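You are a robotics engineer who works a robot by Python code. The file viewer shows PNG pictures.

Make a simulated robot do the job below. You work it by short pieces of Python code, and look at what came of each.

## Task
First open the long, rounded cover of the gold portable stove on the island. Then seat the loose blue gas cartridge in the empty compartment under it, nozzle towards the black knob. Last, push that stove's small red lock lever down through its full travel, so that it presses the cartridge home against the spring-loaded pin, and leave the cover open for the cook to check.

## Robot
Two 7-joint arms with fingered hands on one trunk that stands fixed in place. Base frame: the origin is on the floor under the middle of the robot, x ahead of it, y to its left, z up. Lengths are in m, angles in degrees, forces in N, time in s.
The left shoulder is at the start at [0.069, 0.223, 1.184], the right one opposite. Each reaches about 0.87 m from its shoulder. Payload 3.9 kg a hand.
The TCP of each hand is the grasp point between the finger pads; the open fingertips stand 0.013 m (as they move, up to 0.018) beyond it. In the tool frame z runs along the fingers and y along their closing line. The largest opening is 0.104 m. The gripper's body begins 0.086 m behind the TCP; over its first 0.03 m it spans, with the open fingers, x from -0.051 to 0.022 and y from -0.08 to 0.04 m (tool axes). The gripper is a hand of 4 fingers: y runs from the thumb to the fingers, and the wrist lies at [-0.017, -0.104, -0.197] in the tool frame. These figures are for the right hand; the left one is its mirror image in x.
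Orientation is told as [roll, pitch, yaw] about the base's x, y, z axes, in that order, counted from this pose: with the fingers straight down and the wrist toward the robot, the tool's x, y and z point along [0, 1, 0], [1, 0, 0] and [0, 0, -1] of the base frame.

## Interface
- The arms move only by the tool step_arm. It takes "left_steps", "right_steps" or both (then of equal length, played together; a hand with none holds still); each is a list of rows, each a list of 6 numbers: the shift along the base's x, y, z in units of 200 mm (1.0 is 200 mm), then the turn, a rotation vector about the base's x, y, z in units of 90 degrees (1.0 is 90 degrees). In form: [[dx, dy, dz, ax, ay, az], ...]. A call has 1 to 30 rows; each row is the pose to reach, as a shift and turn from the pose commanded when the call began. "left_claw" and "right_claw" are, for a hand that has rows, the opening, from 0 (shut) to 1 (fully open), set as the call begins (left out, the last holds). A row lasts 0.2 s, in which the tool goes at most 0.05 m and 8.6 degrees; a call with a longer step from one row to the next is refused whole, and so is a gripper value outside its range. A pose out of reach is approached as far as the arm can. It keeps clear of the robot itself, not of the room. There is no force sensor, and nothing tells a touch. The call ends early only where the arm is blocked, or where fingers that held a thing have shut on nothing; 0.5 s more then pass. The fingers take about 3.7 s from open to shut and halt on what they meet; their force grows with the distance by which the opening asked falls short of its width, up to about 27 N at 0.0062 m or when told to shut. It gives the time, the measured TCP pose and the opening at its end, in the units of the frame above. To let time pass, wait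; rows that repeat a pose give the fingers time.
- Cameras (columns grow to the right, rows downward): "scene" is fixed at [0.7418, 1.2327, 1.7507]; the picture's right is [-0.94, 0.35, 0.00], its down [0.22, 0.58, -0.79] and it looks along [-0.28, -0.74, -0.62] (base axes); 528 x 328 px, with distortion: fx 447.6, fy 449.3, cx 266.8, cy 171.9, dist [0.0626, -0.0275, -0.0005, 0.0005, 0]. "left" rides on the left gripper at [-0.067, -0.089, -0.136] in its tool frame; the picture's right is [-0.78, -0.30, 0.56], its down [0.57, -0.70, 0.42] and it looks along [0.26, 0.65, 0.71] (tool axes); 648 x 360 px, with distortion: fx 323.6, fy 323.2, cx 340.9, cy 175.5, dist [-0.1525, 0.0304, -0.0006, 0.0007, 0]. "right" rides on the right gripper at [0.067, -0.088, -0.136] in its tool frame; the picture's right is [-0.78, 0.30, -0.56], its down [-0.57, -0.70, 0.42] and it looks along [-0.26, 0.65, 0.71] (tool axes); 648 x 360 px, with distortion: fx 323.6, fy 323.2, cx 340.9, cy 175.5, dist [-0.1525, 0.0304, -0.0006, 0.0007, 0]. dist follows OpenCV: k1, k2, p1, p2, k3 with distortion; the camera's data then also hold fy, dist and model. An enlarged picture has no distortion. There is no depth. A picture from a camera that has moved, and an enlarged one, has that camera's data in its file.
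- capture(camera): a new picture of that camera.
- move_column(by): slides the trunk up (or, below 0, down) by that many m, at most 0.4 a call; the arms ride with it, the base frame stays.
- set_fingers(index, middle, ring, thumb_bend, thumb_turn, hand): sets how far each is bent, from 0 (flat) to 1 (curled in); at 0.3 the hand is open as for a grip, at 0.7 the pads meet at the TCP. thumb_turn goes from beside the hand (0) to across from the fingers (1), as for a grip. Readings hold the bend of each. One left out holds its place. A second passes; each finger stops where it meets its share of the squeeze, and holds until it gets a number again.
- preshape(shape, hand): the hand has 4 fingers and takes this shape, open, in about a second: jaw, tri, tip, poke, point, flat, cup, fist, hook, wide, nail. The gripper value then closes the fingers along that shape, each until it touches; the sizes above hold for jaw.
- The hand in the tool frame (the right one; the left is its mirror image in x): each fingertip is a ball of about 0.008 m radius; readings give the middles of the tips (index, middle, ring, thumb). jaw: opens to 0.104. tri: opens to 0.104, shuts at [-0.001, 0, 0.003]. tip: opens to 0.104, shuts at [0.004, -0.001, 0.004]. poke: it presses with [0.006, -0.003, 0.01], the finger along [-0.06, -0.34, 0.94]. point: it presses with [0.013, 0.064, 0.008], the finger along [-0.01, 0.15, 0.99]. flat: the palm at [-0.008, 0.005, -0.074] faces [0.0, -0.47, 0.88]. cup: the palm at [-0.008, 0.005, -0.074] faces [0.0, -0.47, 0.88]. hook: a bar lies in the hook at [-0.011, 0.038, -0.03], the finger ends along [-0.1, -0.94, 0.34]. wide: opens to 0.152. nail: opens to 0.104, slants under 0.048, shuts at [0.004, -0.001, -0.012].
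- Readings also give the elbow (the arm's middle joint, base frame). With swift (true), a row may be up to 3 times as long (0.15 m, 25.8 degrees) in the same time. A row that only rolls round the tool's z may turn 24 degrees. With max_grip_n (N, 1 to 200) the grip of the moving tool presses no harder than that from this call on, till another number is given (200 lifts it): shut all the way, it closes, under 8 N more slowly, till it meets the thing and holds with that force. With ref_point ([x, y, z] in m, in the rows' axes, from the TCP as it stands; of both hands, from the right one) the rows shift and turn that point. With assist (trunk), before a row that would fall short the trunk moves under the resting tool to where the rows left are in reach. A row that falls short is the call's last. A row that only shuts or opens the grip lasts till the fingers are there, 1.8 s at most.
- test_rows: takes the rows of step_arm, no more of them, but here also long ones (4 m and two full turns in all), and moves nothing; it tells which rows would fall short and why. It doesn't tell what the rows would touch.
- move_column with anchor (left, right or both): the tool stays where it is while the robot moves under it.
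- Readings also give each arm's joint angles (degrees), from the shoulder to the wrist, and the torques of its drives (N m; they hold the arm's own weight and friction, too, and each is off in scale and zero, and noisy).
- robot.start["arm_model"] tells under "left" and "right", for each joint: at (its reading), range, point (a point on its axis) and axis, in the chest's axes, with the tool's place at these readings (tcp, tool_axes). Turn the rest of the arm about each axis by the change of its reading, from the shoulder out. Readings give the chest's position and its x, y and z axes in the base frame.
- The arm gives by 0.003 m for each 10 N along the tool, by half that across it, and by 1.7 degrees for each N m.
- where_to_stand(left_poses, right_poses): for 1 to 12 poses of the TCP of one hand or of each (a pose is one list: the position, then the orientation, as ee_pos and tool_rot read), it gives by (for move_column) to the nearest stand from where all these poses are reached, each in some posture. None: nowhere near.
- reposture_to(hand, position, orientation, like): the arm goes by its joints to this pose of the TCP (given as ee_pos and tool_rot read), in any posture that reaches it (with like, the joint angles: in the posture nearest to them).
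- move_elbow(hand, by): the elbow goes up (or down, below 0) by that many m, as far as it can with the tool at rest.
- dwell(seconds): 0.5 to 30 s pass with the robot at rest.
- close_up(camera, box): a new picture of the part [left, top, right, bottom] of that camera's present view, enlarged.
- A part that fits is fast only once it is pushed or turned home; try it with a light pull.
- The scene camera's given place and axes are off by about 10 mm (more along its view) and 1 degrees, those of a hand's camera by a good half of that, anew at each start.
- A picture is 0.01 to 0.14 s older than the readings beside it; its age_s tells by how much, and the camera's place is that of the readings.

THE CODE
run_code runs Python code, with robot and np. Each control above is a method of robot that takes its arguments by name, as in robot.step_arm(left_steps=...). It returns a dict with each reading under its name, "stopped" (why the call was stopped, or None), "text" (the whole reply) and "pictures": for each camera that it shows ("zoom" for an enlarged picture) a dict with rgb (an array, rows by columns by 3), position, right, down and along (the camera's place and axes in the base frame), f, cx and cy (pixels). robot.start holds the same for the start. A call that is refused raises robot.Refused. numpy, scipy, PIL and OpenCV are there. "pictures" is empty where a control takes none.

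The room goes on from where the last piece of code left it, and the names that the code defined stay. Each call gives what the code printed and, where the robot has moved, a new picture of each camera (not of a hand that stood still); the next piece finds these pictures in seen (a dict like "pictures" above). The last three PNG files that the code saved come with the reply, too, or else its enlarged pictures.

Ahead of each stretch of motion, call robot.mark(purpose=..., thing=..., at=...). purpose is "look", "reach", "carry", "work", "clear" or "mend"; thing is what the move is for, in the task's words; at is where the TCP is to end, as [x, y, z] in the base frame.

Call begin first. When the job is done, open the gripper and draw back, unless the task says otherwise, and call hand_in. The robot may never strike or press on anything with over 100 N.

Request:
begin()

```text
The code runs in /workdir/runs/start0.
time_s: 0.0
left_ee_pos: [0.398, 0.4749, 1.2487]
left_tool_rot: [0.0, 0.0, 0.1]
left_width: 0.1037
left_shape: jaw
left_bend: [0.3, 0.3, 0.3, 0.3, 0.98]
left_fingertips: [[-0.0122, 0.0591, 0.0033], [0.0112, 0.0596, 0.0036], [0.0356, 0.0603, -0.0003], [0.0, -0.06, 0.0013]]
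left_joint angles: [-4.0, 82.0, 55.7, 115.8, 91.6, -105.5, 19.1]
left_joint torques: [7.17, 12.01, 6.14, -1.42, -0.93, 0.82, 0.14]
left_elbow: [0.079, 0.5149, 1.1694]
right_ee_pos: [0.4925, 0.0424, 1.1843]
right_tool_rot: [0.0, 0.0, 0.0]
right_width: 0.1038
right_shape: jaw
right_bend: [0.3, 0.3, 0.3, 0.3, 0.98]
right_fingertips: [[0.0125, 0.0594, 0.003], [-0.0117, 0.0599, 0.004], [-0.0352, 0.0589, -0.0004], [0.0002, -0.061, 0.0009]]
right_joint angles: [98.8, 44.6, -55.6, 98.4, -107.3, 99.7, -109.2]
right_joint torques: [12.49, 4.05, 8.97, -2.19, -0.12, -0.36, 0.06]
right_elbow: [0.3496, -0.3042, 1.2916]
trunk travel left (down, up): [-0.637, 0.303]
chest position: [-0.0005, 0.0007, 1.1835]
chest axes: [[1.0, 0.0, -0.0002], [0.0, 1.0, -0.0002], [0.0002, 0.0002, 1.0]]
at 0 s; pictures: scene, right, left
```

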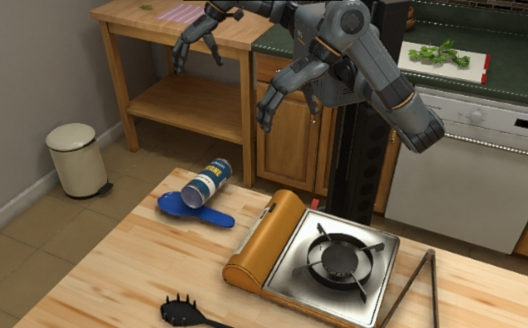

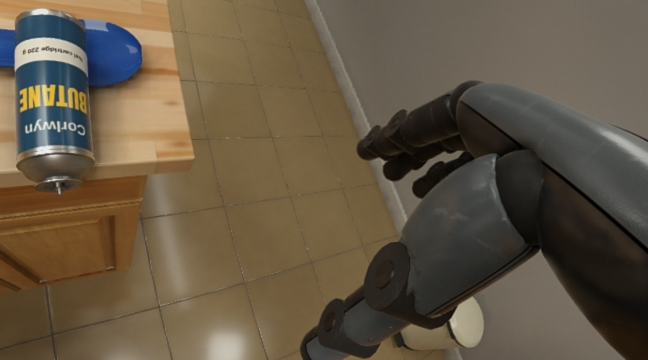

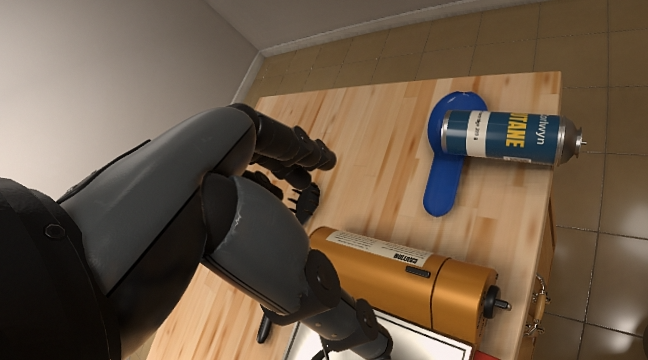

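```python
import json
from PIL import Image
s=robot.start
print(s.keys())
print(s['text'])
print(s['arm_model'])
for k,p in s['pictures'].items():
    print(k,{a:b for a,b in p.items() if a!='rgb'})
Z={}
def zoom(cam,box,name):
    r=robot.close_up(camera=cam,box=box)
    p=r['pictures']['zoom']
    Z[name]=p
    Image.fromarray(p['rgb']).save(name+'.png')
    print(name,p['rgb'].shape,{a:b for a,b in p.items() if a!='rgb'})
    return p
zoom('scene',[200,170,420,328],'s_stove')
zoom('scene',[140,140,280,240],'s_can')
zoom('left',[290,200,560,360],'l_stove')
```

```text
dict_keys(['stopped', 'text', 'time_s', 'left_ee_pos', 'left_tool_rot', 'left_width', 'left_shape', 'left_bend', 'left_fingertips', 'left_joint angles', 'left_joint torques', 'left_elbow', 'right_ee_pos', 'right_tool_rot', 'right_width', 'right_shape', 'right_bend', 'right_fingertips', 'right_joint angles', 'right_joint torques', 'right_elbow', 'trunk travel left (down, up)', 'chest position', 'chest axes', 'pictures', 'arm_model'])
time_s: 0.0
left_ee_pos: [0.398, 0.4749, 1.2487]
left_tool_rot: [0.0, 0.0, 0.1]
left_width: 0.1037
left_shape: jaw
left_bend: [0.3, 0.3, 0.3, 0.3, 0.98]
left_fingertips: [[-0.0122, 0.0591, 0.0033], [0.0112, 0.0596, 0.0036], [0.0356, 0.0603, -0.0003], [0.0, -0.06, 0.0013]]
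left_joint angles: [-4.0, 82.0, 55.7, 115.8, 91.6, -105.5, 19.1]
left_joint torques: [7.17, 12.01, 6.14, -1.42, -0.93, 0.82, 0.14]
left_elbow: [0.079, 0.5149, 1.1694]
right_ee_pos: [0.4925, 0.0424, 1.1843]
right_tool_rot: [0.0, 0.0, 0.0]
right_width: 0.1038
right_shape: jaw
right_bend: [0.3, 0.3, 0.3, 0.3, 0.98]
right_fingertips: [[0.0125, 0.0594, 0.003], [-0.0117, 0.0599, 0.004], [-0.0352, 0.0589, -0.0004], [0.0002, -0.061, 0.0009]]
right_joint angles: [98.8, 44.6, -55.6, 98.4, -107.3, 99.7, -109.2]
right_joint torques: [12.49, 4.05, 8.97, -2.19, -0.12, -0.36, 0.06]
right_elbow: [0.3496, -0.3042, 1.2916]
trunk travel left (down, up): [-0.637, 0.303]
chest position: [-0.0005, 0.0007, 1.1835]
chest axes: [[1.0, 0.0, -0.0002], [0.0, 1.0, -0.0002], [0.0002, 0.0002, 1.0]]
{'left': {'at': [-4.0, 81.97, 55.71, 115.81, 91.6, -105.52, 19.13], 'range': [[-66.0, 170.0], [-23.0, 147.0], [-147.0, 147.0], [2.0, 144.0], [-164.0, 164.0], [-115.0, 115.0], [-172.0, 172.0]], 'point': [[0.0698, 0.1533, 0.0001], [0.0684, 0.2228, 0.0002], [0.0658, 0.3087, -0.0119], [0.0781, 0.5129, -0.0167], [0.147, 0.5066, 0.0727], [0.2942, 0.4915, 0.2614], [0.3273, 0.4915, 0.2174]], 'axis': [[0.0, -0.9553, -0.2957], [0.9976, 0.0206, -0.0665], [0.0297, -0.9899, 0.1386], [0.7887, -0.062, -0.6117], [-0.5658, 0.3161, -0.7616], [-0.2624, -0.9446, -0.1972], [-0.6019, 0.0005, 0.7986]], 'slides': [False, False, False, False, False, False, False], 'tcp': [0.3987, 0.4746, 0.0648], 'tool_axes': [[0.0008, 1.0, -0.0001], [1.0, -0.0008, 0.0001], [0.0001, -0.0001, -1.0]]}, 'right': {'at': [98.81, 44.56, -55.61, 98.4, -107.35, 99.68, -109.18], 'range': [[-66.0, 170.0], [-23.0, 147.0], [-147.0, 147.0], [2.0, 144.0], [-164.0, 164.0], [-115.0, 115.0], [-172.0, 172.0]], 'point': [[0.0698, -0.1537, 0.0001], [0.0901, -0.2162, 0.0227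], [0.1662, -0.2509, 0.0457], [0.3525, -0.3054, 0.1106], [0.3967, -0.2118, 0.156], [0.3867, 0.0242, 0.1974], [0.4198, 0.0243, 0.1535]], 'axis': [[0.0, -0.9554, 0.2954], [0.1532, -0.2919, -0.9441], [0.8775, -0.3991, 0.2658], [-0.3831, -0.25, 0.8892], [0.1571, 0.931, 0.3294], [-0.7546, 0.3284, -0.5681], [0.6016, 0.0006, -0.7988]], 'slides': [False, False, False, False, False, False, False], 'tcp': [0.491, 0.0412, 0.0008], 'tool_axes': [[-0.0006, 1.0, 0.0004], [1.0, 0.0006, -0.0003], [-0.0003, 0.0004, -1.0]]}}
scene {'position': array([0.7418, 1.2327, 1.7507]), 'right': array([-0.9355,  0.3534,  0.    ]), 'down': array([ 0.2174,  0.5754, -0.7884]), 'along': array([-0.2786, -0.7376, -0.6151]), 'f': 447.6, 'cx': 266.8, 'cy': 171.9, 'fy': 449.3, 'dist': array([ 0.0626, -0.0275, -0.0005,  0.0005,  0.    ]), 'model': 'radial', 'age_s': 0.088}
right {'position': array([0.4034, 0.1082, 1.3211]), 'right': array([ 0.2963, -0.7759,  0.557 ]), 'down': array([-0.7005, -0.5729, -0.4254]), 'along': array([ 0.6492, -0.2641, -0.7133]), 'f': 323.6, 'cx': 340.9, 'cy': 175.5, 'fy': 323.2, 'dist': array([-0.1525,  0.0304, -0.0006,  0.0007,  0.    ]), 'model': 'radial', 'age_s': 0.033}
left {'position': array([0.3098, 0.4073, 1.3838]), 'right': array([-0.2981, -0.775 , -0.5572]), 'down': array([-0.7005,  0.5742, -0.4239]), 'along': array([ 0.6485,  0.2639, -0.714 ]), 'f': 323.6, 'cx': 340.9, 'cy': 175.5, 'fy': 323.2, 'dist': array([-0.1525,  0.0304, -0.0006,  0.0007,  0.    ]), 'model': 'radial', 'age_s': 0.044}
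s_stove (328, 528, 3) {'position': array([0.7418, 1.2327, 1.7507]), 'right': array([-0.9355,  0.3534,  0.    ]), 'down': array([ 0.2174,  0.5754, -0.7884]), 'along': array([-0.2786, -0.7376, -0.6151]), 'f': 940.3, 'cx': 174.2, 'cy': 3.9, 'age_s': 0.088}
s_can (328, 528, 3) {'position': array([0.7418, 1.2327, 1.7507]), 'right': array([-0.9355,  0.3534,  0.    ]), 'down': array([ 0.2174,  0.5754, -0.7884]), 'along': array([-0.2786, -0.7376, -0.6151]), 'f': 1477.3, 'cx': 450.5, 'cy': 104.6, 'age_s': 0.088}
l_stove (359, 648, 3) {'position': array([0.3098, 0.4073, 1.3838]), 'right': array([-0.2981, -0.775 , -0.5572]), 'down': array([-0.7005,  0.5742, -0.4239]), 'along': array([ 0.6485,  0.2639, -0.714 ]), 'f': 623.8, 'cx': 135.3, 'cy': -47.7, 'age_s': 0.044}
at 0 s; pictures: s_stove.png, s_can.png, l_stove.png
```

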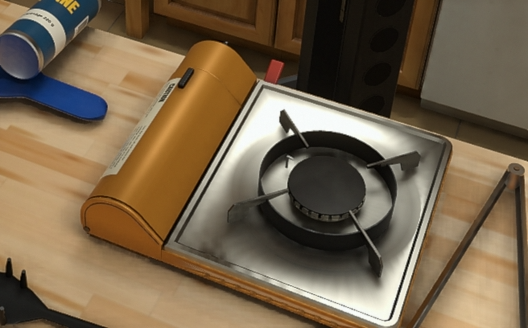

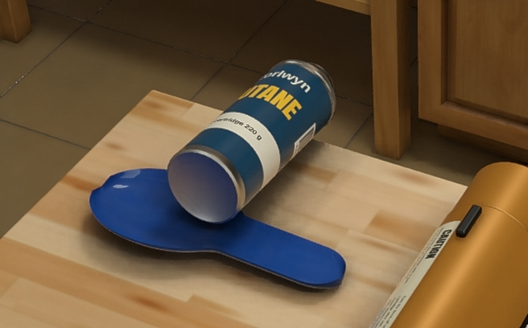

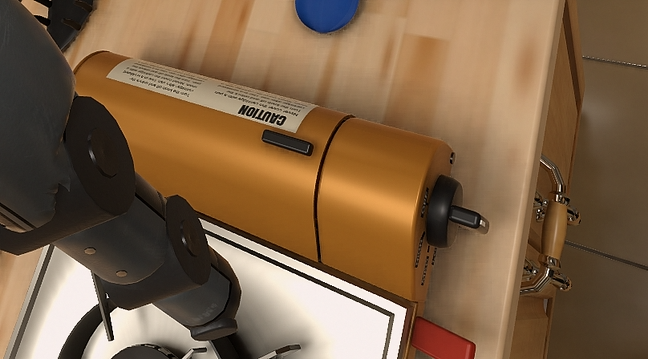

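```python
zoom('left',[380,235,470,285],'l_tab')
zoom('left',[420,80,600,180],'l_can')
zoom('right',[0,0,200,200],'r_can')
```

```text
l_tab (359, 648, 3) {'position': array([0.3098, 0.4073, 1.3838]), 'right': array([-0.2981, -0.775 , -0.5572]), 'down': array([-0.7005,  0.5742, -0.4239]), 'along': array([ 0.6485,  0.2639, -0.714 ]), 'f': 2128.0, 'cx': -248.9, 'cy': -394.6, 'age_s': 0.044}
l_can (359, 648, 3) {'position': array([0.3098, 0.4073, 1.3838]), 'right': array([-0.2981, -0.775 , -0.5572]), 'down': array([-0.7005,  0.5742, -0.4239]), 'along': array([ 0.6485,  0.2639, -0.714 ]), 'f': 988.0, 'cx': -243.6, 'cy': 336.1, 'age_s': 0.044}
r_can (359, 648, 3) {'position': array([0.4034, 0.1082, 1.3211]), 'right': array([ 0.2963, -0.7759,  0.557 ]), 'down': array([-0.7005, -0.5729, -0.4254]), 'along': array([ 0.6492, -0.2641, -0.7133]), 'f': 472.8, 'cx': 620.2, 'cy': 315.4, 'age_s': 0.033}
at 0 s; pictures: l_tab.png, l_can.png, r_can.png
```

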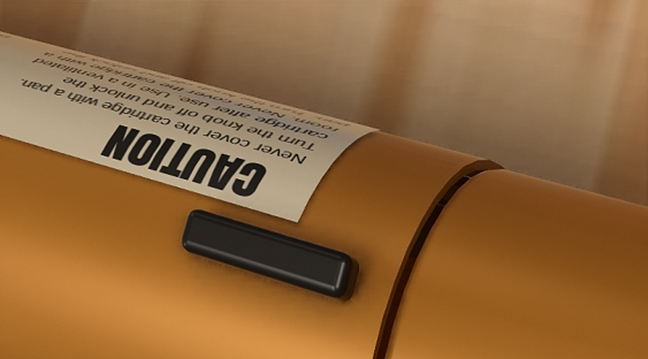

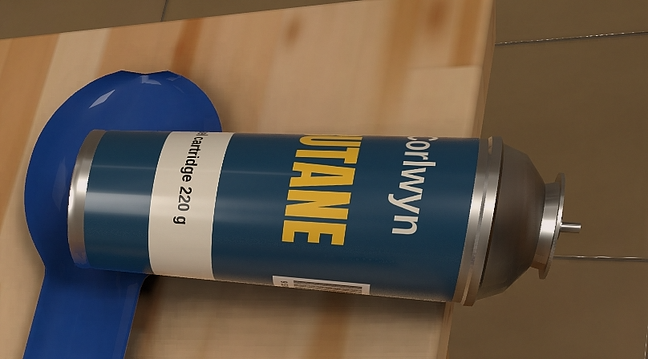

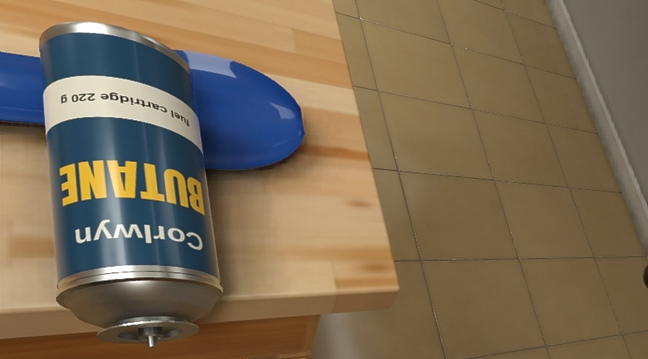

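```python
zoom('scene',[245,180,333,235],'s_tab')
zoom('scene',[210,240,298,295],'s_rear')
zoom('left',[440,280,560,360],'l_knob')
```

```text
s_tab (328, 528, 3) {'position': array([0.7418, 1.2327, 1.7507]), 'right': array([-0.9355,  0.3534,  0.    ]), 'down': array([ 0.2174,  0.5754, -0.7884]), 'along': array([-0.2786, -0.7376, -0.6151]), 'f': 2685.6, 'cx': 130.9, 'cy': -48.5, 'age_s': 0.088}
s_rear (328, 528, 3) {'position': array([0.7418, 1.2327, 1.7507]), 'right': array([-0.9355,  0.3534,  0.    ]), 'down': array([ 0.2174,  0.5754, -0.7884]), 'along': array([-0.2786, -0.7376, -0.6151]), 'f': 2689.6, 'cx': 340.8, 'cy': -406.1, 'age_s': 0.088}
l_knob (359, 648, 3) {'position': array([0.3098, 0.4073, 1.3838]), 'right': array([-0.2981, -0.775 , -0.5572]), 'down': array([-0.7005,  0.5742, -0.4239]), 'along': array([ 0.6485,  0.2639, -0.714 ]), 'f': 1128.0, 'cx': -289.5, 'cy': -376.6, 'age_s': 0.044}
at 0 s; pictures: s_tab.png, s_rear.png, l_knob.png
```

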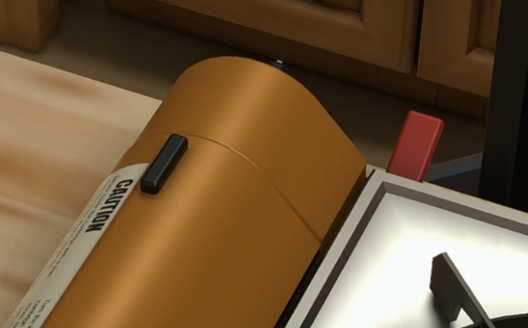

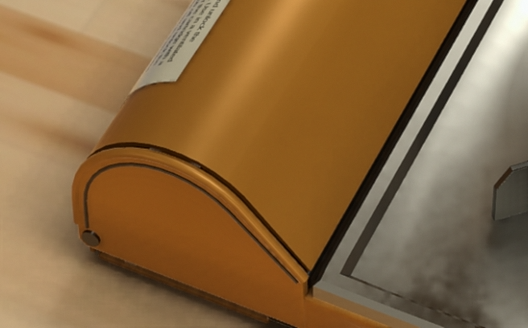

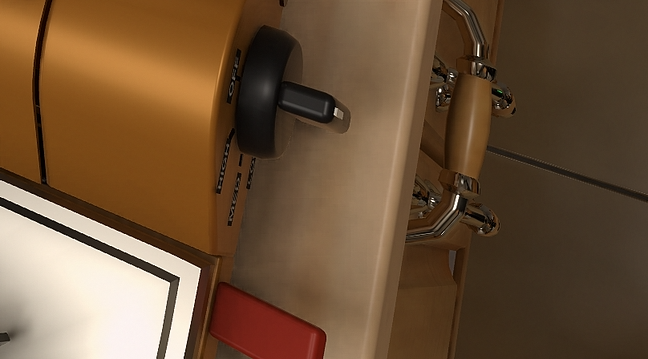

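```python
import cv2
from scipy.spatial.transform import Rotation as Rot
from scipy.optimize import least_squares
np.set_printoptions(precision=4,suppress=True,linewidth=150)
def ray(p,u,v):
    if 'dist' in p and p['dist'] is not None:
        K=np.array([[p['f'],0,p['cx']],[0,p.get('fy',p['f']),p['cy']],[0,0,1]])
        x,y=cv2.undistortPointsIter(np.array([[[u,v]]],float),K,np.array(p['dist'],float),None,None,(3,100,1e-9))[0,0]
    else:
        x,y=(u-p['cx'])/p['f'],(v-p['cy'])/p['f']
    d=np.array(p['along'])+x*np.array(p['right'])+y*np.array(p['down'])
    return np.array(p['position']),d/np.linalg.norm(d)
def proj(p,X):
    X=np.atleast_2d(X)-p['position']
    c=np.c_[X@p['right'],X@p['down'],X@p['along']]
    if 'dist' in p and p['dist'] is not None:
        K=np.array([[p['f'],0,p['cx']],[0,p.get('fy',p['f']),p['cy']],[0,0,1]])
        return cv2.projectPoints(c,np.zeros(3),np.zeros(3),K,np.array(p['dist'],float))[0][:,0]
    return np.c_[p['cx']+p['f']*c[:,0]/c[:,2],p['cy']+p['f']*c[:,1]/c[:,2]]
def tri(*obs):
    A=np.zeros((3,3));b=np.zeros(3);R=[]
    for n,u,v in obs:
        o,d=ray(Z[n] if isinstance(n,str) else n,u,v);M=np.eye(3)-np.outer(d,d);A+=M;b+=M@o;R.append((o,M))
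    X=np.linalg.solve(A,b)
    return X,[round(float(np.linalg.norm(M@(X-o))),4) for o,M in R]
def onz(n,u,v,z):
    o,d=ray(Z[n] if isinstance(n,str) else n,u,v);return o+d*(z-o[2])/d[2]
for k,p in s['pictures'].items(): Z[k+'0']=p
print('tab front',tri(('s_tab',178,137),('l_tab',343,275)))
print('tab rear',tri(('s_tab',148,181),('l_tab',190,229)))
print('label corner',tri(('s_tab',143,163),('l_tab',299,222)))
print('nozzle tip',tri(('l_can',581,228),('r_can',152,344)))
print('island corner',tri(('s_can',153,91),('left0',561,71),('right0',194,158)))
print('island corner',tri(('left0',561,71),('right0',194,158)))
print('lever tip',tri(('s_tab',410,111),('l_knob',325,331)))
print('plate corner',tri(('s_tab',374,170),('l_knob',201,267)))
print('seam low',tri(('s_tab',322,243),('l_knob',45,184)))
print('knob ptr',tri(('s_tab',279,63),('l_knob',338,113)))
```

```text
tab front (array([0.4361, 0.4872, 1.0266]), [0.0037, 0.0037])
tab rear (array([0.4565, 0.5075, 1.0266]), [0.004, 0.004])
label corner (array([0.4513, 0.4907, 1.0197]), [0.0049, 0.0049])
nozzle tip (array([0.4902, 0.2399, 0.958 ]), [0.0013, 0.0013])
island corner (array([0.6192, 0.1642, 0.9442]), [0.007, 0.0101, 0.0039])
island corner (array([0.6308, 0.1632, 0.9222]), [0.0026, 0.0026])
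lever tip (array([0.3249, 0.4686, 0.9917]), [0.0009, 0.0009])
plate corner (array([0.3509, 0.4912, 0.9854]), [0.0017, 0.0017])
seam low (array([0.3889, 0.5233, 0.9851]), [0.0018, 0.0018])
knob ptr (array([0.3685, 0.432 , 1.002 ]), [0.0026, 0.0026])
at 0 s; pictures: none, as the robot has not moved
```

```python
def ortho(p,z,x0=0.1,x1=0.9,y0=0.1,y1=0.9,res=0.001):
    xs=np.arange(x1,x0,-res);ys=np.arange(y1,y0,-res)
    X,Y=np.meshgrid(xs,ys,indexing='ij')
    P=np.c_[X.ravel(),Y.ravel(),np.full(X.size,z)]
    uv=proj(p,P).reshape(*X.shape,2).astype(np.float32)
    im=cv2.remap(p['rgb'],uv[...,0],uv[...,1],cv2.INTER_CUBIC)
    for x in np.arange(np.ceil(x0*10)/10,x1,0.1):
        r=int((x1-x)/res);cv2.line(im,(0,r),(im.shape[1],r),(0,255,0),1);cv2.putText(im,'x%.1f'%x,(2,r-2),0,0.4,(255,255,0))
    for y in np.arange(np.ceil(y0*10)/10,y1,0.1):
        c=int((y1-y)/res);cv2.line(im,(c,0),(c,im.shape[0]),(0,255,0),1);cv2.putText(im,'y%.1f'%y,(c+2,12),0,0.4,(255,255,0))
    return im
Image.fromarray(np.hstack([ortho(Z['scene0'],0.92),ortho(Z['left0'],0.92)])).save('o.png')
Image.fromarray(Z['scene0']['rgb']).resize((1584,984),Image.LANCZOS).save('sc.png')
Image.fromarray(Z['left0']['rgb']).resize((1620,900),Image.LANCZOS).save('lf.png')
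```

```text
at 0 s; pictures: o.png, sc.png, lf.png
```

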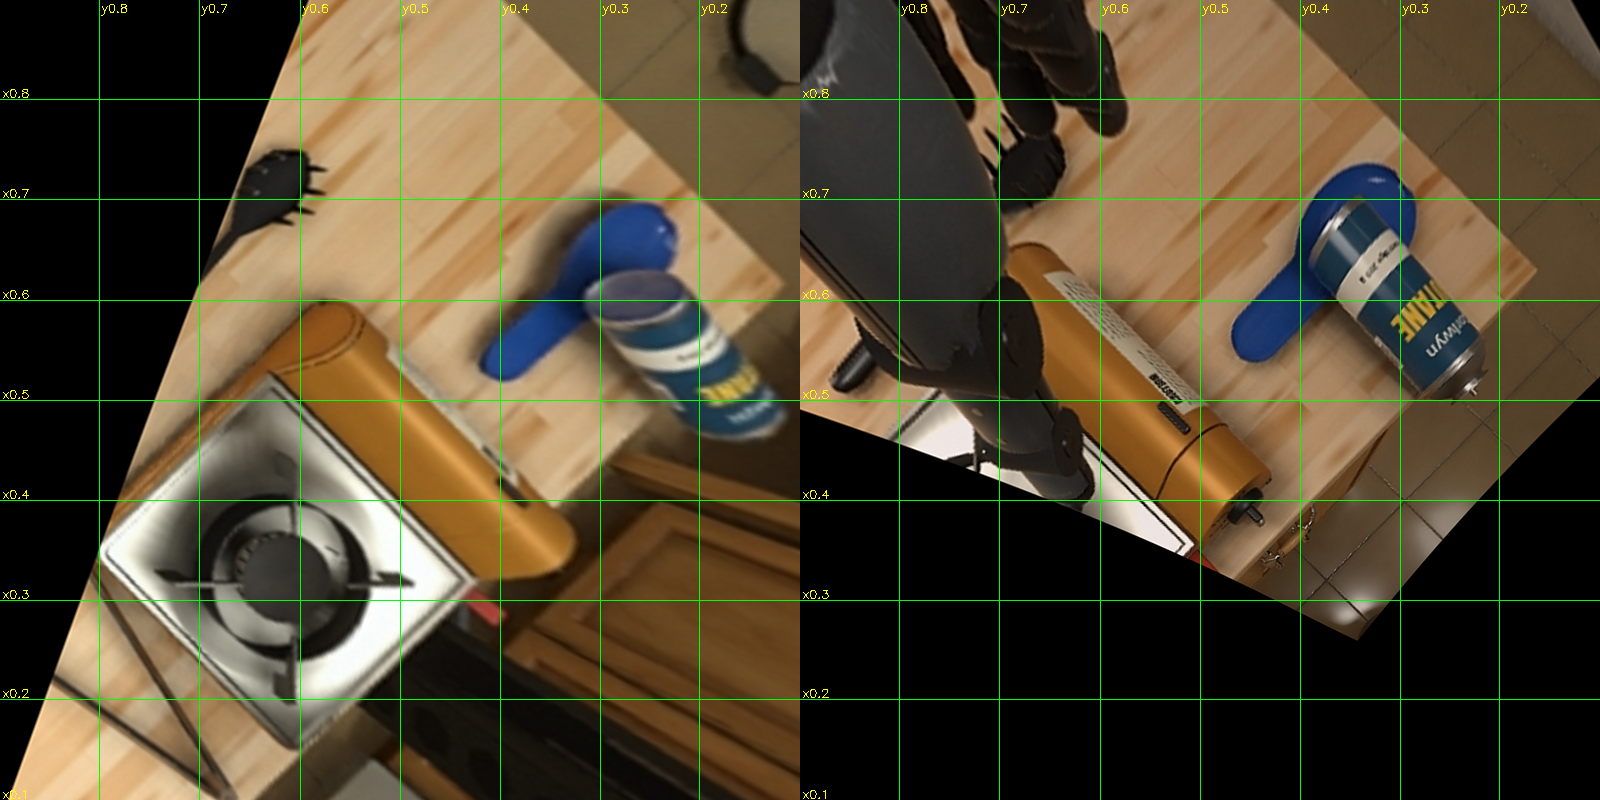

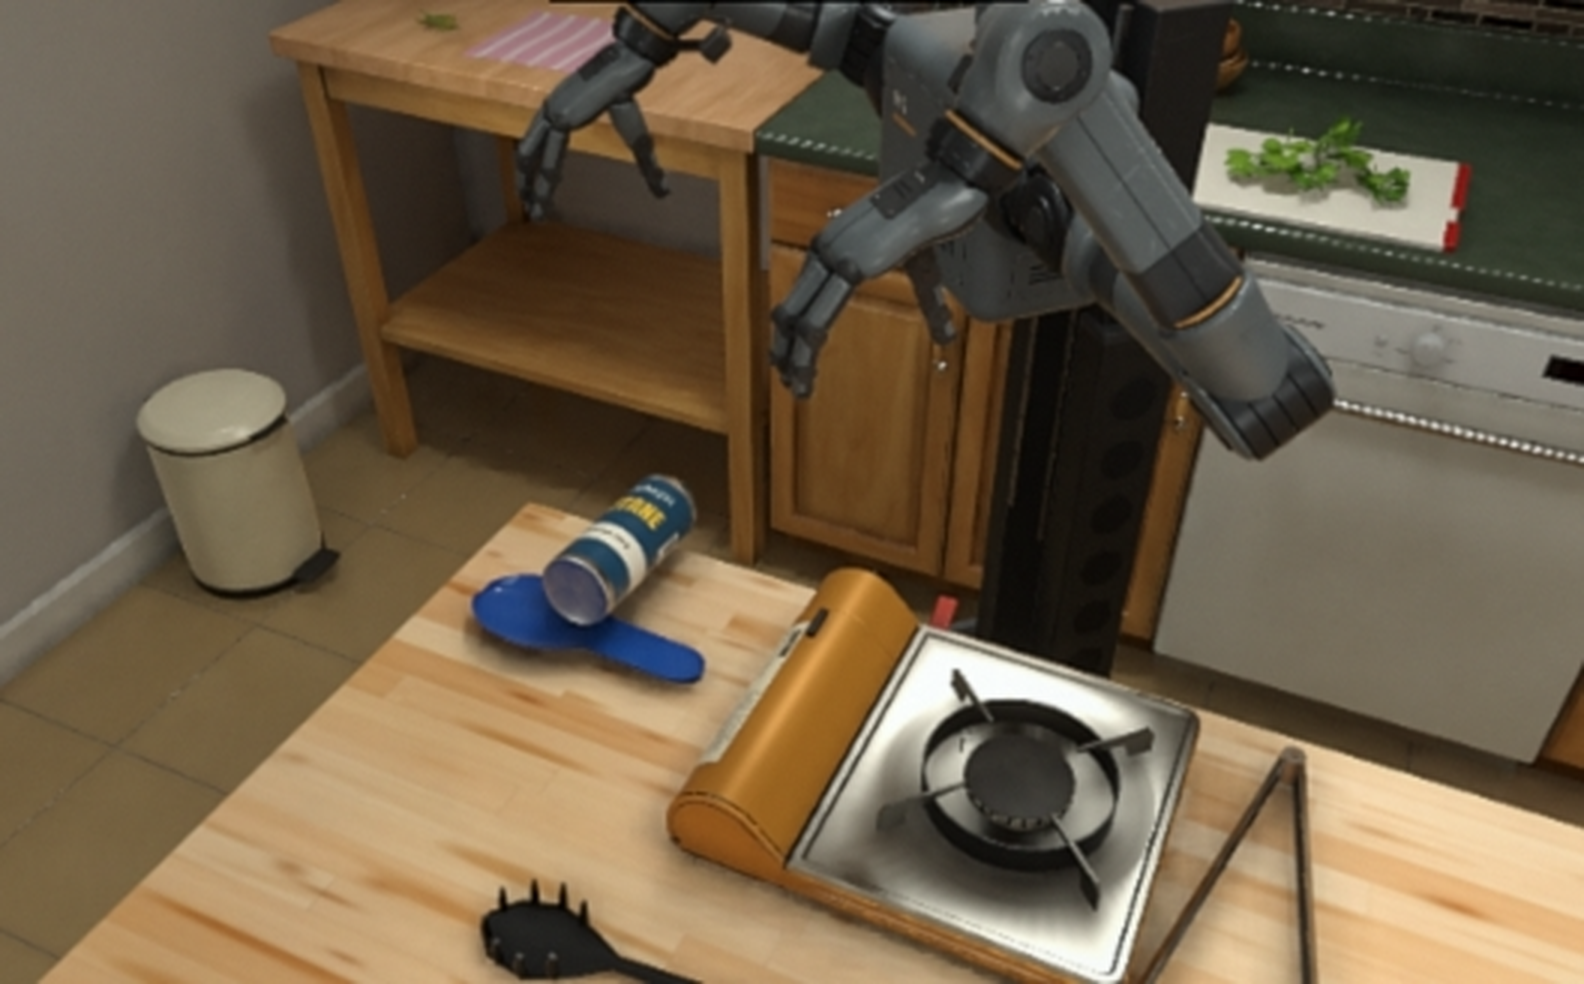

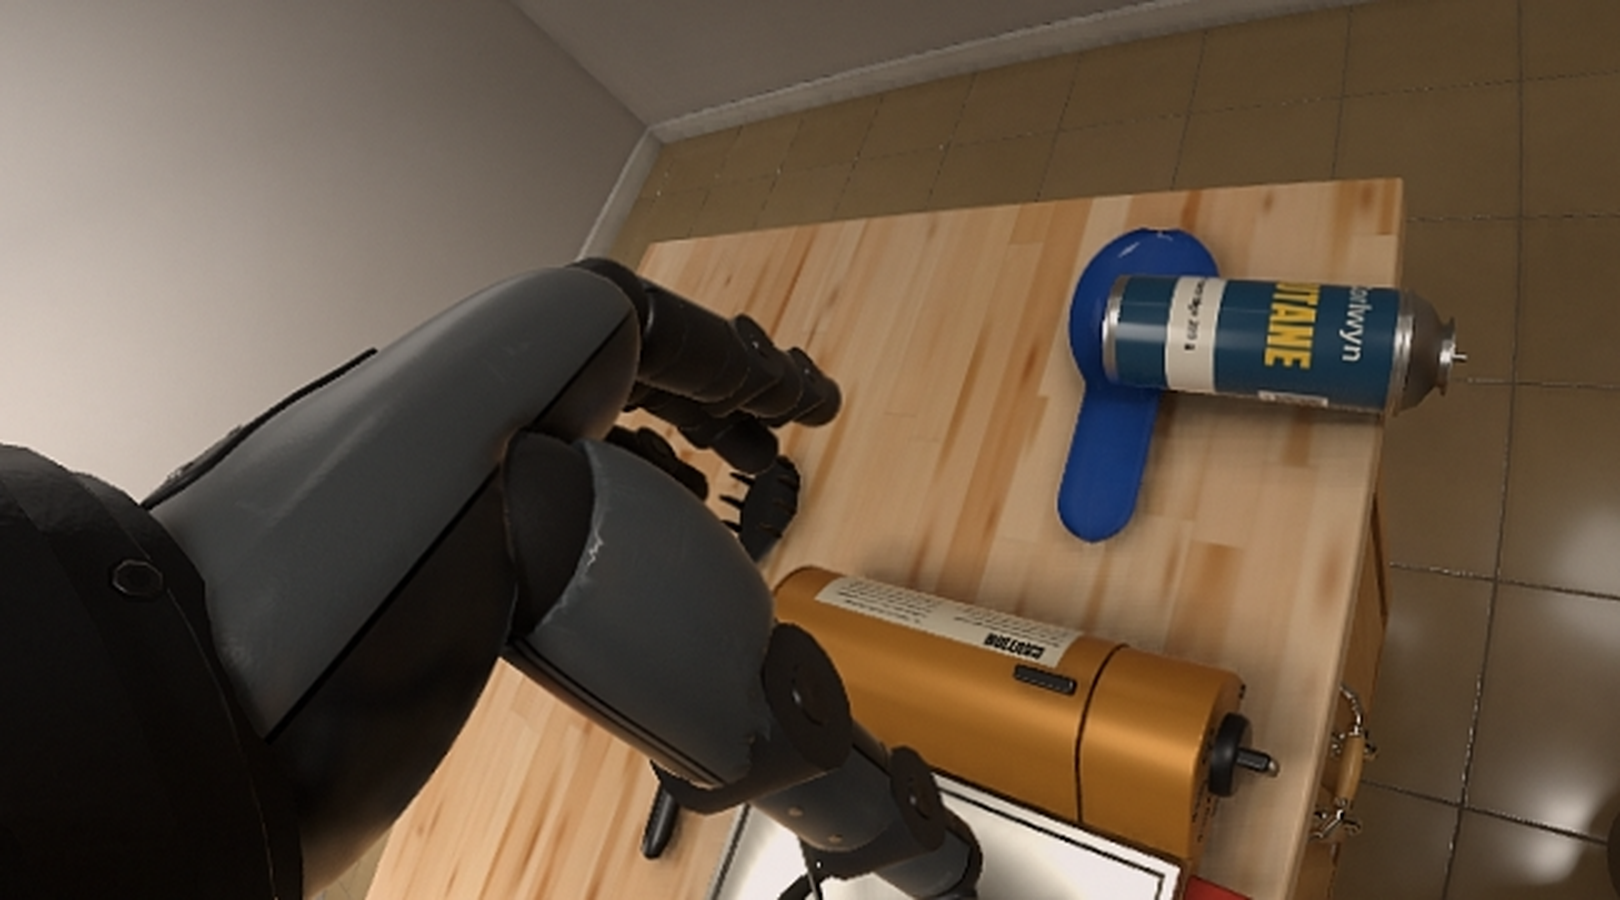

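```python
import time
def mosaic(cam,box,k,name,base=None):
    W,H=(528,328) if cam=='scene' else (648,360)
    tw,th=W/k,H/k
    l,t,r,b=box
    nx=max(1,int(np.ceil((r-l)/(tw*0.95))));ny=max(1,int(np.ceil((b-t)/(th*0.95))))
    tiles=[]
    for x in (np.linspace(l,r-tw,nx) if nx>1 else [min(max(0,(l+r-tw)/2),W-tw)]):
        for y in (np.linspace(t,b-th,ny) if ny>1 else [min(max(0,(t+b-th)/2),H-th)]):
            x=max(0,x);y=max(0,y)
            p=robot.close_up(camera=cam,box=[int(x),int(y),int(x+tw),int(y+th)])['pictures']['zoom'];tiles.append(p)
    f=(447.6 if cam=='scene' else 323.6)*k
    xs=[];ys=[]
    for p in tiles:
        h,w=p['rgb'].shape[:2]
        xs+=[-p['cx']/p['f'],(w-p['cx'])/p['f']];ys+=[-p['cy']/p['f'],(h-p['cy'])/p['f']]
    cx=-min(xs)*f;cy=-min(ys)*f;w=int((max(xs)-min(xs))*f);h=int((max(ys)-min(ys))*f)
    acc=np.zeros((h,w,3));wt=np.zeros((h,w))
    for p in tiles:
        sc=f/p['f'];M=np.array([[sc,0,cx-sc*p['cx']],[0,sc,cy-sc*p['cy']]])
        hh,ww=p['rgb'].shape[:2]
        m=np.minimum.outer(np.minimum(np.arange(hh),np.arange(hh)[::-1]),np.minimum(np.arange(ww),np.arange(ww)[::-1])).astype(np.float32)
        mw=cv2.warpAffine(m,M,(w,h));acc+=cv2.warpAffine(p['rgb'],M,(w,h),flags=cv2.INTER_CUBIC)*mw[...,None];wt+=mw
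    q=dict(tiles[0]);q.update(rgb=(acc/np.maximum(wt,1e-6)[...,None]).clip(0,255).astype(np.uint8),f=f,cx=cx,cy=cy,cam=cam)
    Z[name]=q;Image.fromarray(q['rgb']).save(name+'.png');print(name,q['rgb'].shape,len(tiles))
    return q
t0=time.time()
mosaic('scene',[100,0,480,328],3,'S0')
mosaic('left',[230,50,648,360],3,'L0')
mosaic('right',[0,0,450,360],2,'R0')
print(time.time()-t0)
```

```text
S0 (971, 1133, 3) 12
L0 (1130, 1499, 3) 9
R0 (891, 1088, 3) 6
46.59397292137146
at 0 s; pictures: S0.png, L0.png, R0.png
```

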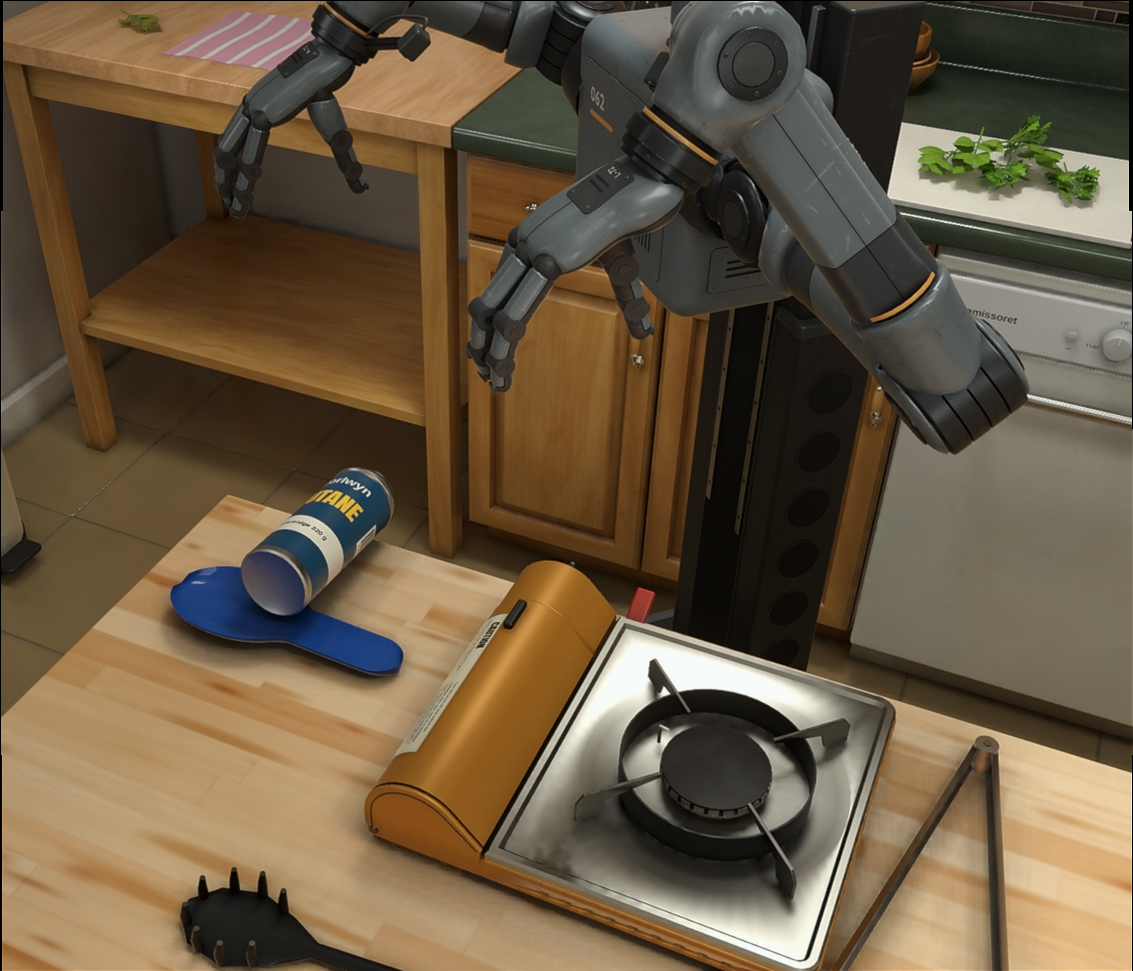

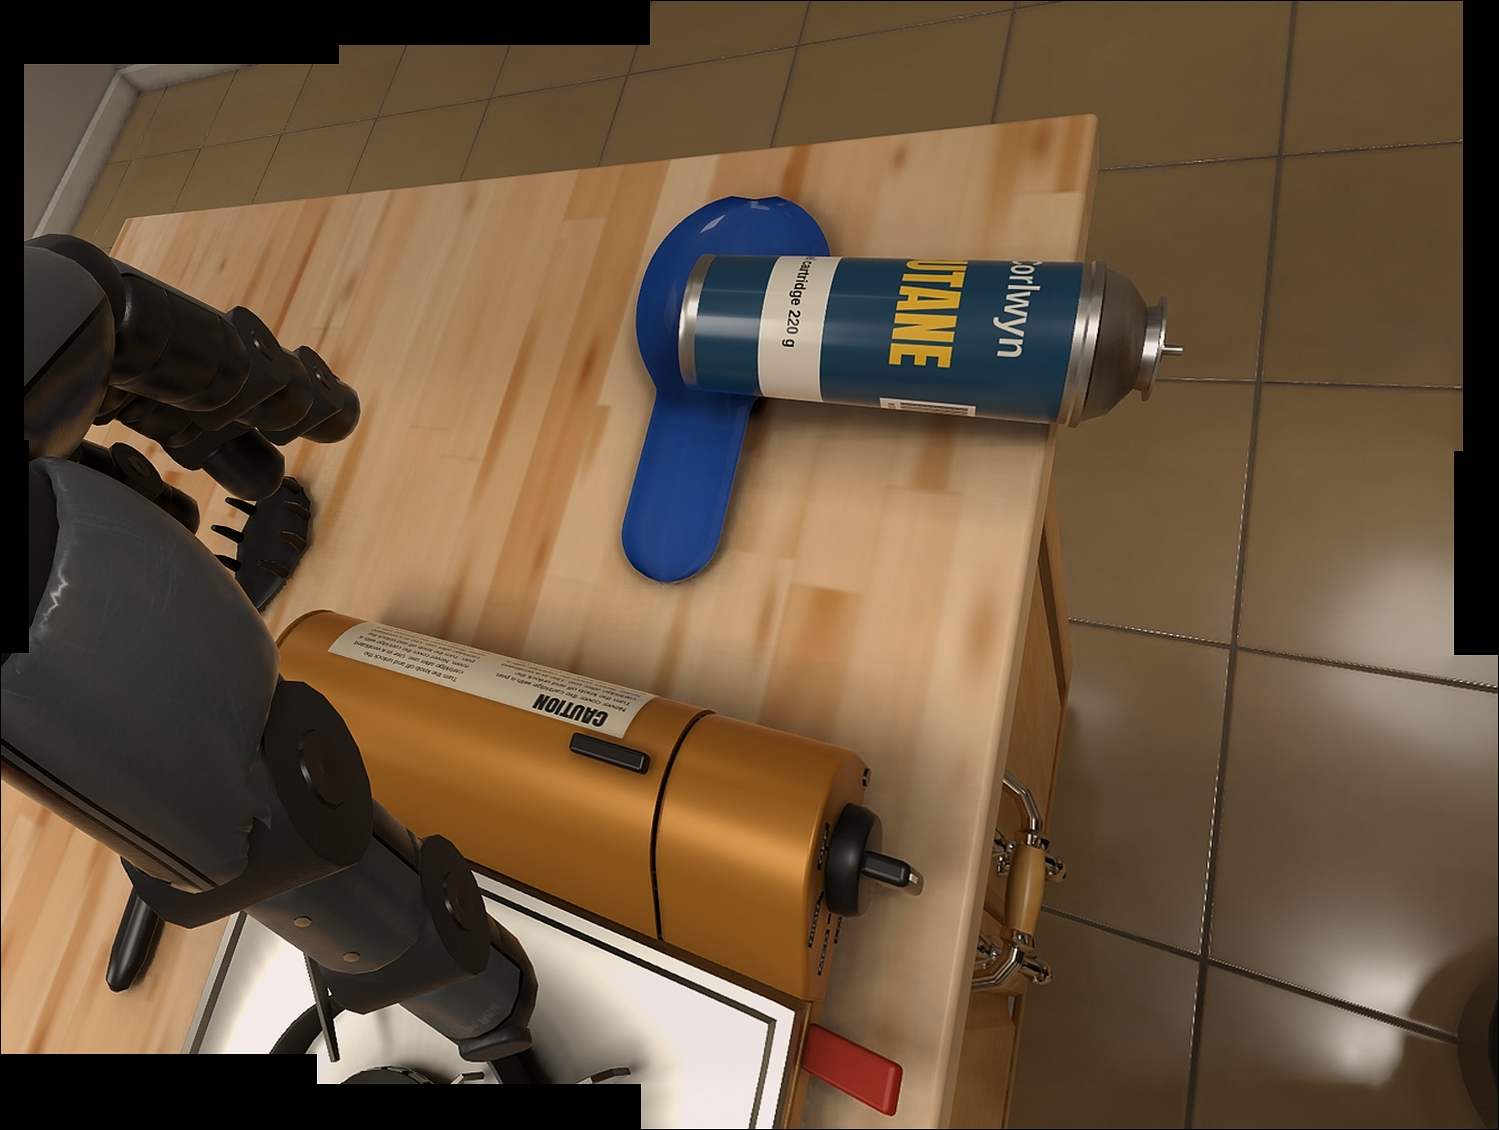

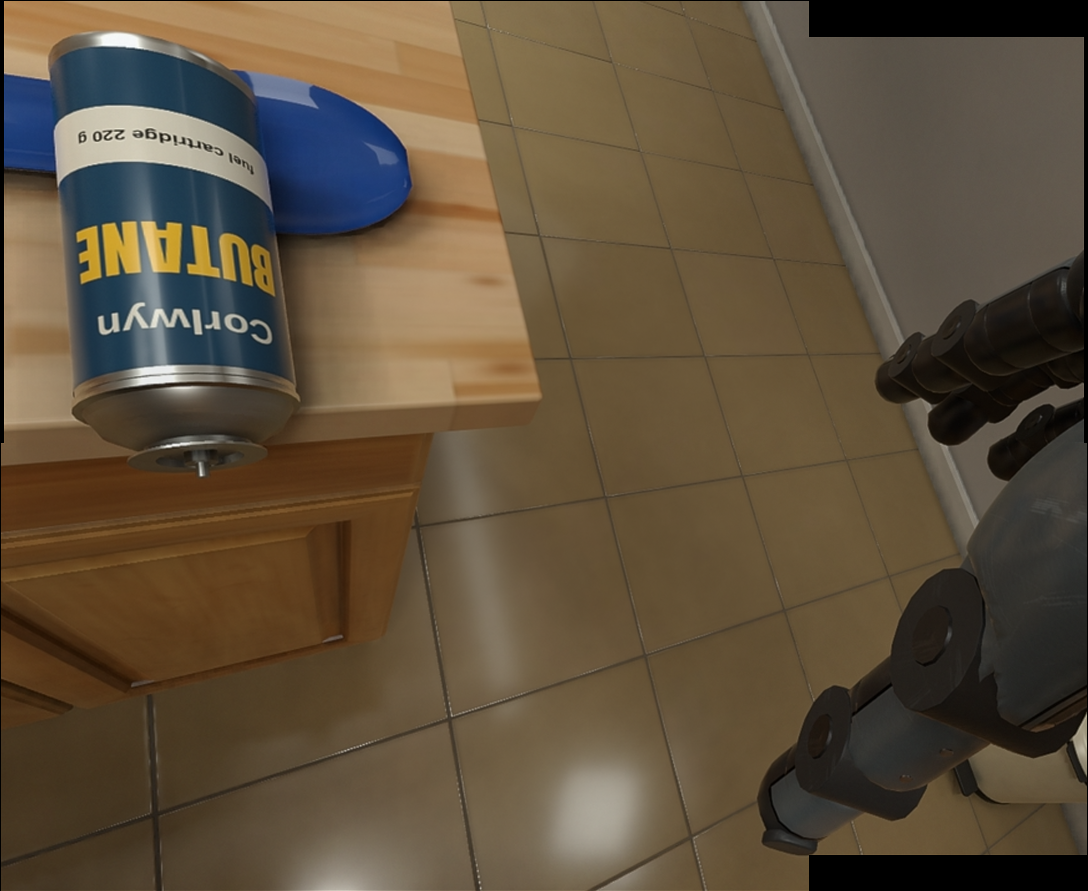

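```python
R0m=np.array([[0,1,0],[1,0,0],[0,0,-1.]]).T
def Rtool(rpy): return Rot.from_euler('xyz',rpy,degrees=True).as_matrix()@R0m
def rpy_of(R): return Rot.from_matrix(R@R0m.T).as_euler('xyz',degrees=True)
def tips(r,h): return np.array(r[h+'_ee_pos'])+np.array(r[h+'_fingertips'])@Rtool(r[h+'_tool_rot']).T
for n in Z:
    Z[n].setdefault('cam',{'s':'scene','l':'left','r':'right'}[n[0].lower()])
def crops(items,name,half=30,k=6,cols=4):
    T=[]
    for n,u,v in items:
        M=np.array([[k,0,(half-u)*k],[0,k,(half-v)*k]],float)
        im=cv2.warpAffine(Z[n]['rgb'],M,(2*half*k,2*half*k),flags=cv2.INTER_CUBIC)
        im=(255*(im/255.)**0.7).astype(np.uint8)
        c=half*k
        for d in range(-half,half+1,5):
            L=10 if d%10==0 else 5
            cv2.line(im,(c+d*k,0),(c+d*k,L),(0,255,0),1);cv2.line(im,(0,c+d*k),(L,c+d*k),(0,255,0),1)
        cv2.drawMarker(im,(c,c),(0,255,0),0,14,1)
        cv2.putText(im,'%s %.0f,%.0f'%(n,u,v),(14,2*c-8),0,0.5,(0,255,255));T.append(im)
    while len(T)%cols:T.append(np.zeros_like(T[0]))
    Image.fromarray(np.vstack([np.hstack(T[i:i+cols]) for i in range(0,len(T),cols)])).save(name+'.png')
it=[]
for h in ('left','right'):
    for uv in proj(Z['S0'],tips(s,h)): it.append(('S0',*uv))
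for uv in proj(Z['L0'],tips(s,'left')): it.append(('L0',*uv))
crops(it,'c1')
print(it, proj(Z['R0'],tips(s,'right')))
crops([('S0',327,537),('L0',788,343),('R0',82,138),('S0',363,507),('L0',949,368),('R0',82,283),('S0',351,523),('L0',889,362),('R0',77,231),('S0',228,495),('L0',1093,115),('R0',540,395)],'c2')
crops([('S0',506,614),('L0',622,738),('S0',416,751),('L0',329,648),('S0',625,623),('L0',775,1019),('S0',638,588),('L0',900,1065),('S0',654,660),('L0',628,1071),('S0',373,830),('L0',866,777)],'c3')
```

```text
[('S0', np.float64(490.32001445067834), np.float64(358.98286526452875)), ('S0', np.float64(501.3627824294806), np.float64(375.9513516662072)), ('S0', np.float64(513.1150723855071), np.float64(389.20195607580797)), ('S0', np.float64(648.8306603345073), np.float64(334.341670257495)), ('S0', np.float64(246.51539708453896), np.float64(223.14143136394853)), ('S0', np.float64(240.7054126138412), np.float64(213.63280585876424)), ('S0', np.float64(236.06638114521274), np.float64(199.29283230388376)), ('S0', np.float64(365.1687750652776), np.float64(196.41949852768795)), ('L0', np.float64(327.19231873237345), np.float64(398.2382871638233)), ('L0', np.float64(247.11535926413057), np.float64(459.66387727239226)), ('L0', np.float64(155.4485960834007), np.float64(512.1700256741752)), ('L0', np.float64(483.95485060987517), np.float64(1015.7309348986782))] [[866.9391 390.5899]
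 [920.7754 433.5165]
 [979.8949 469.6714]
 [759.3566 803.6992]]
at 0 s; pictures: c1.png, c2.png, c3.png
```

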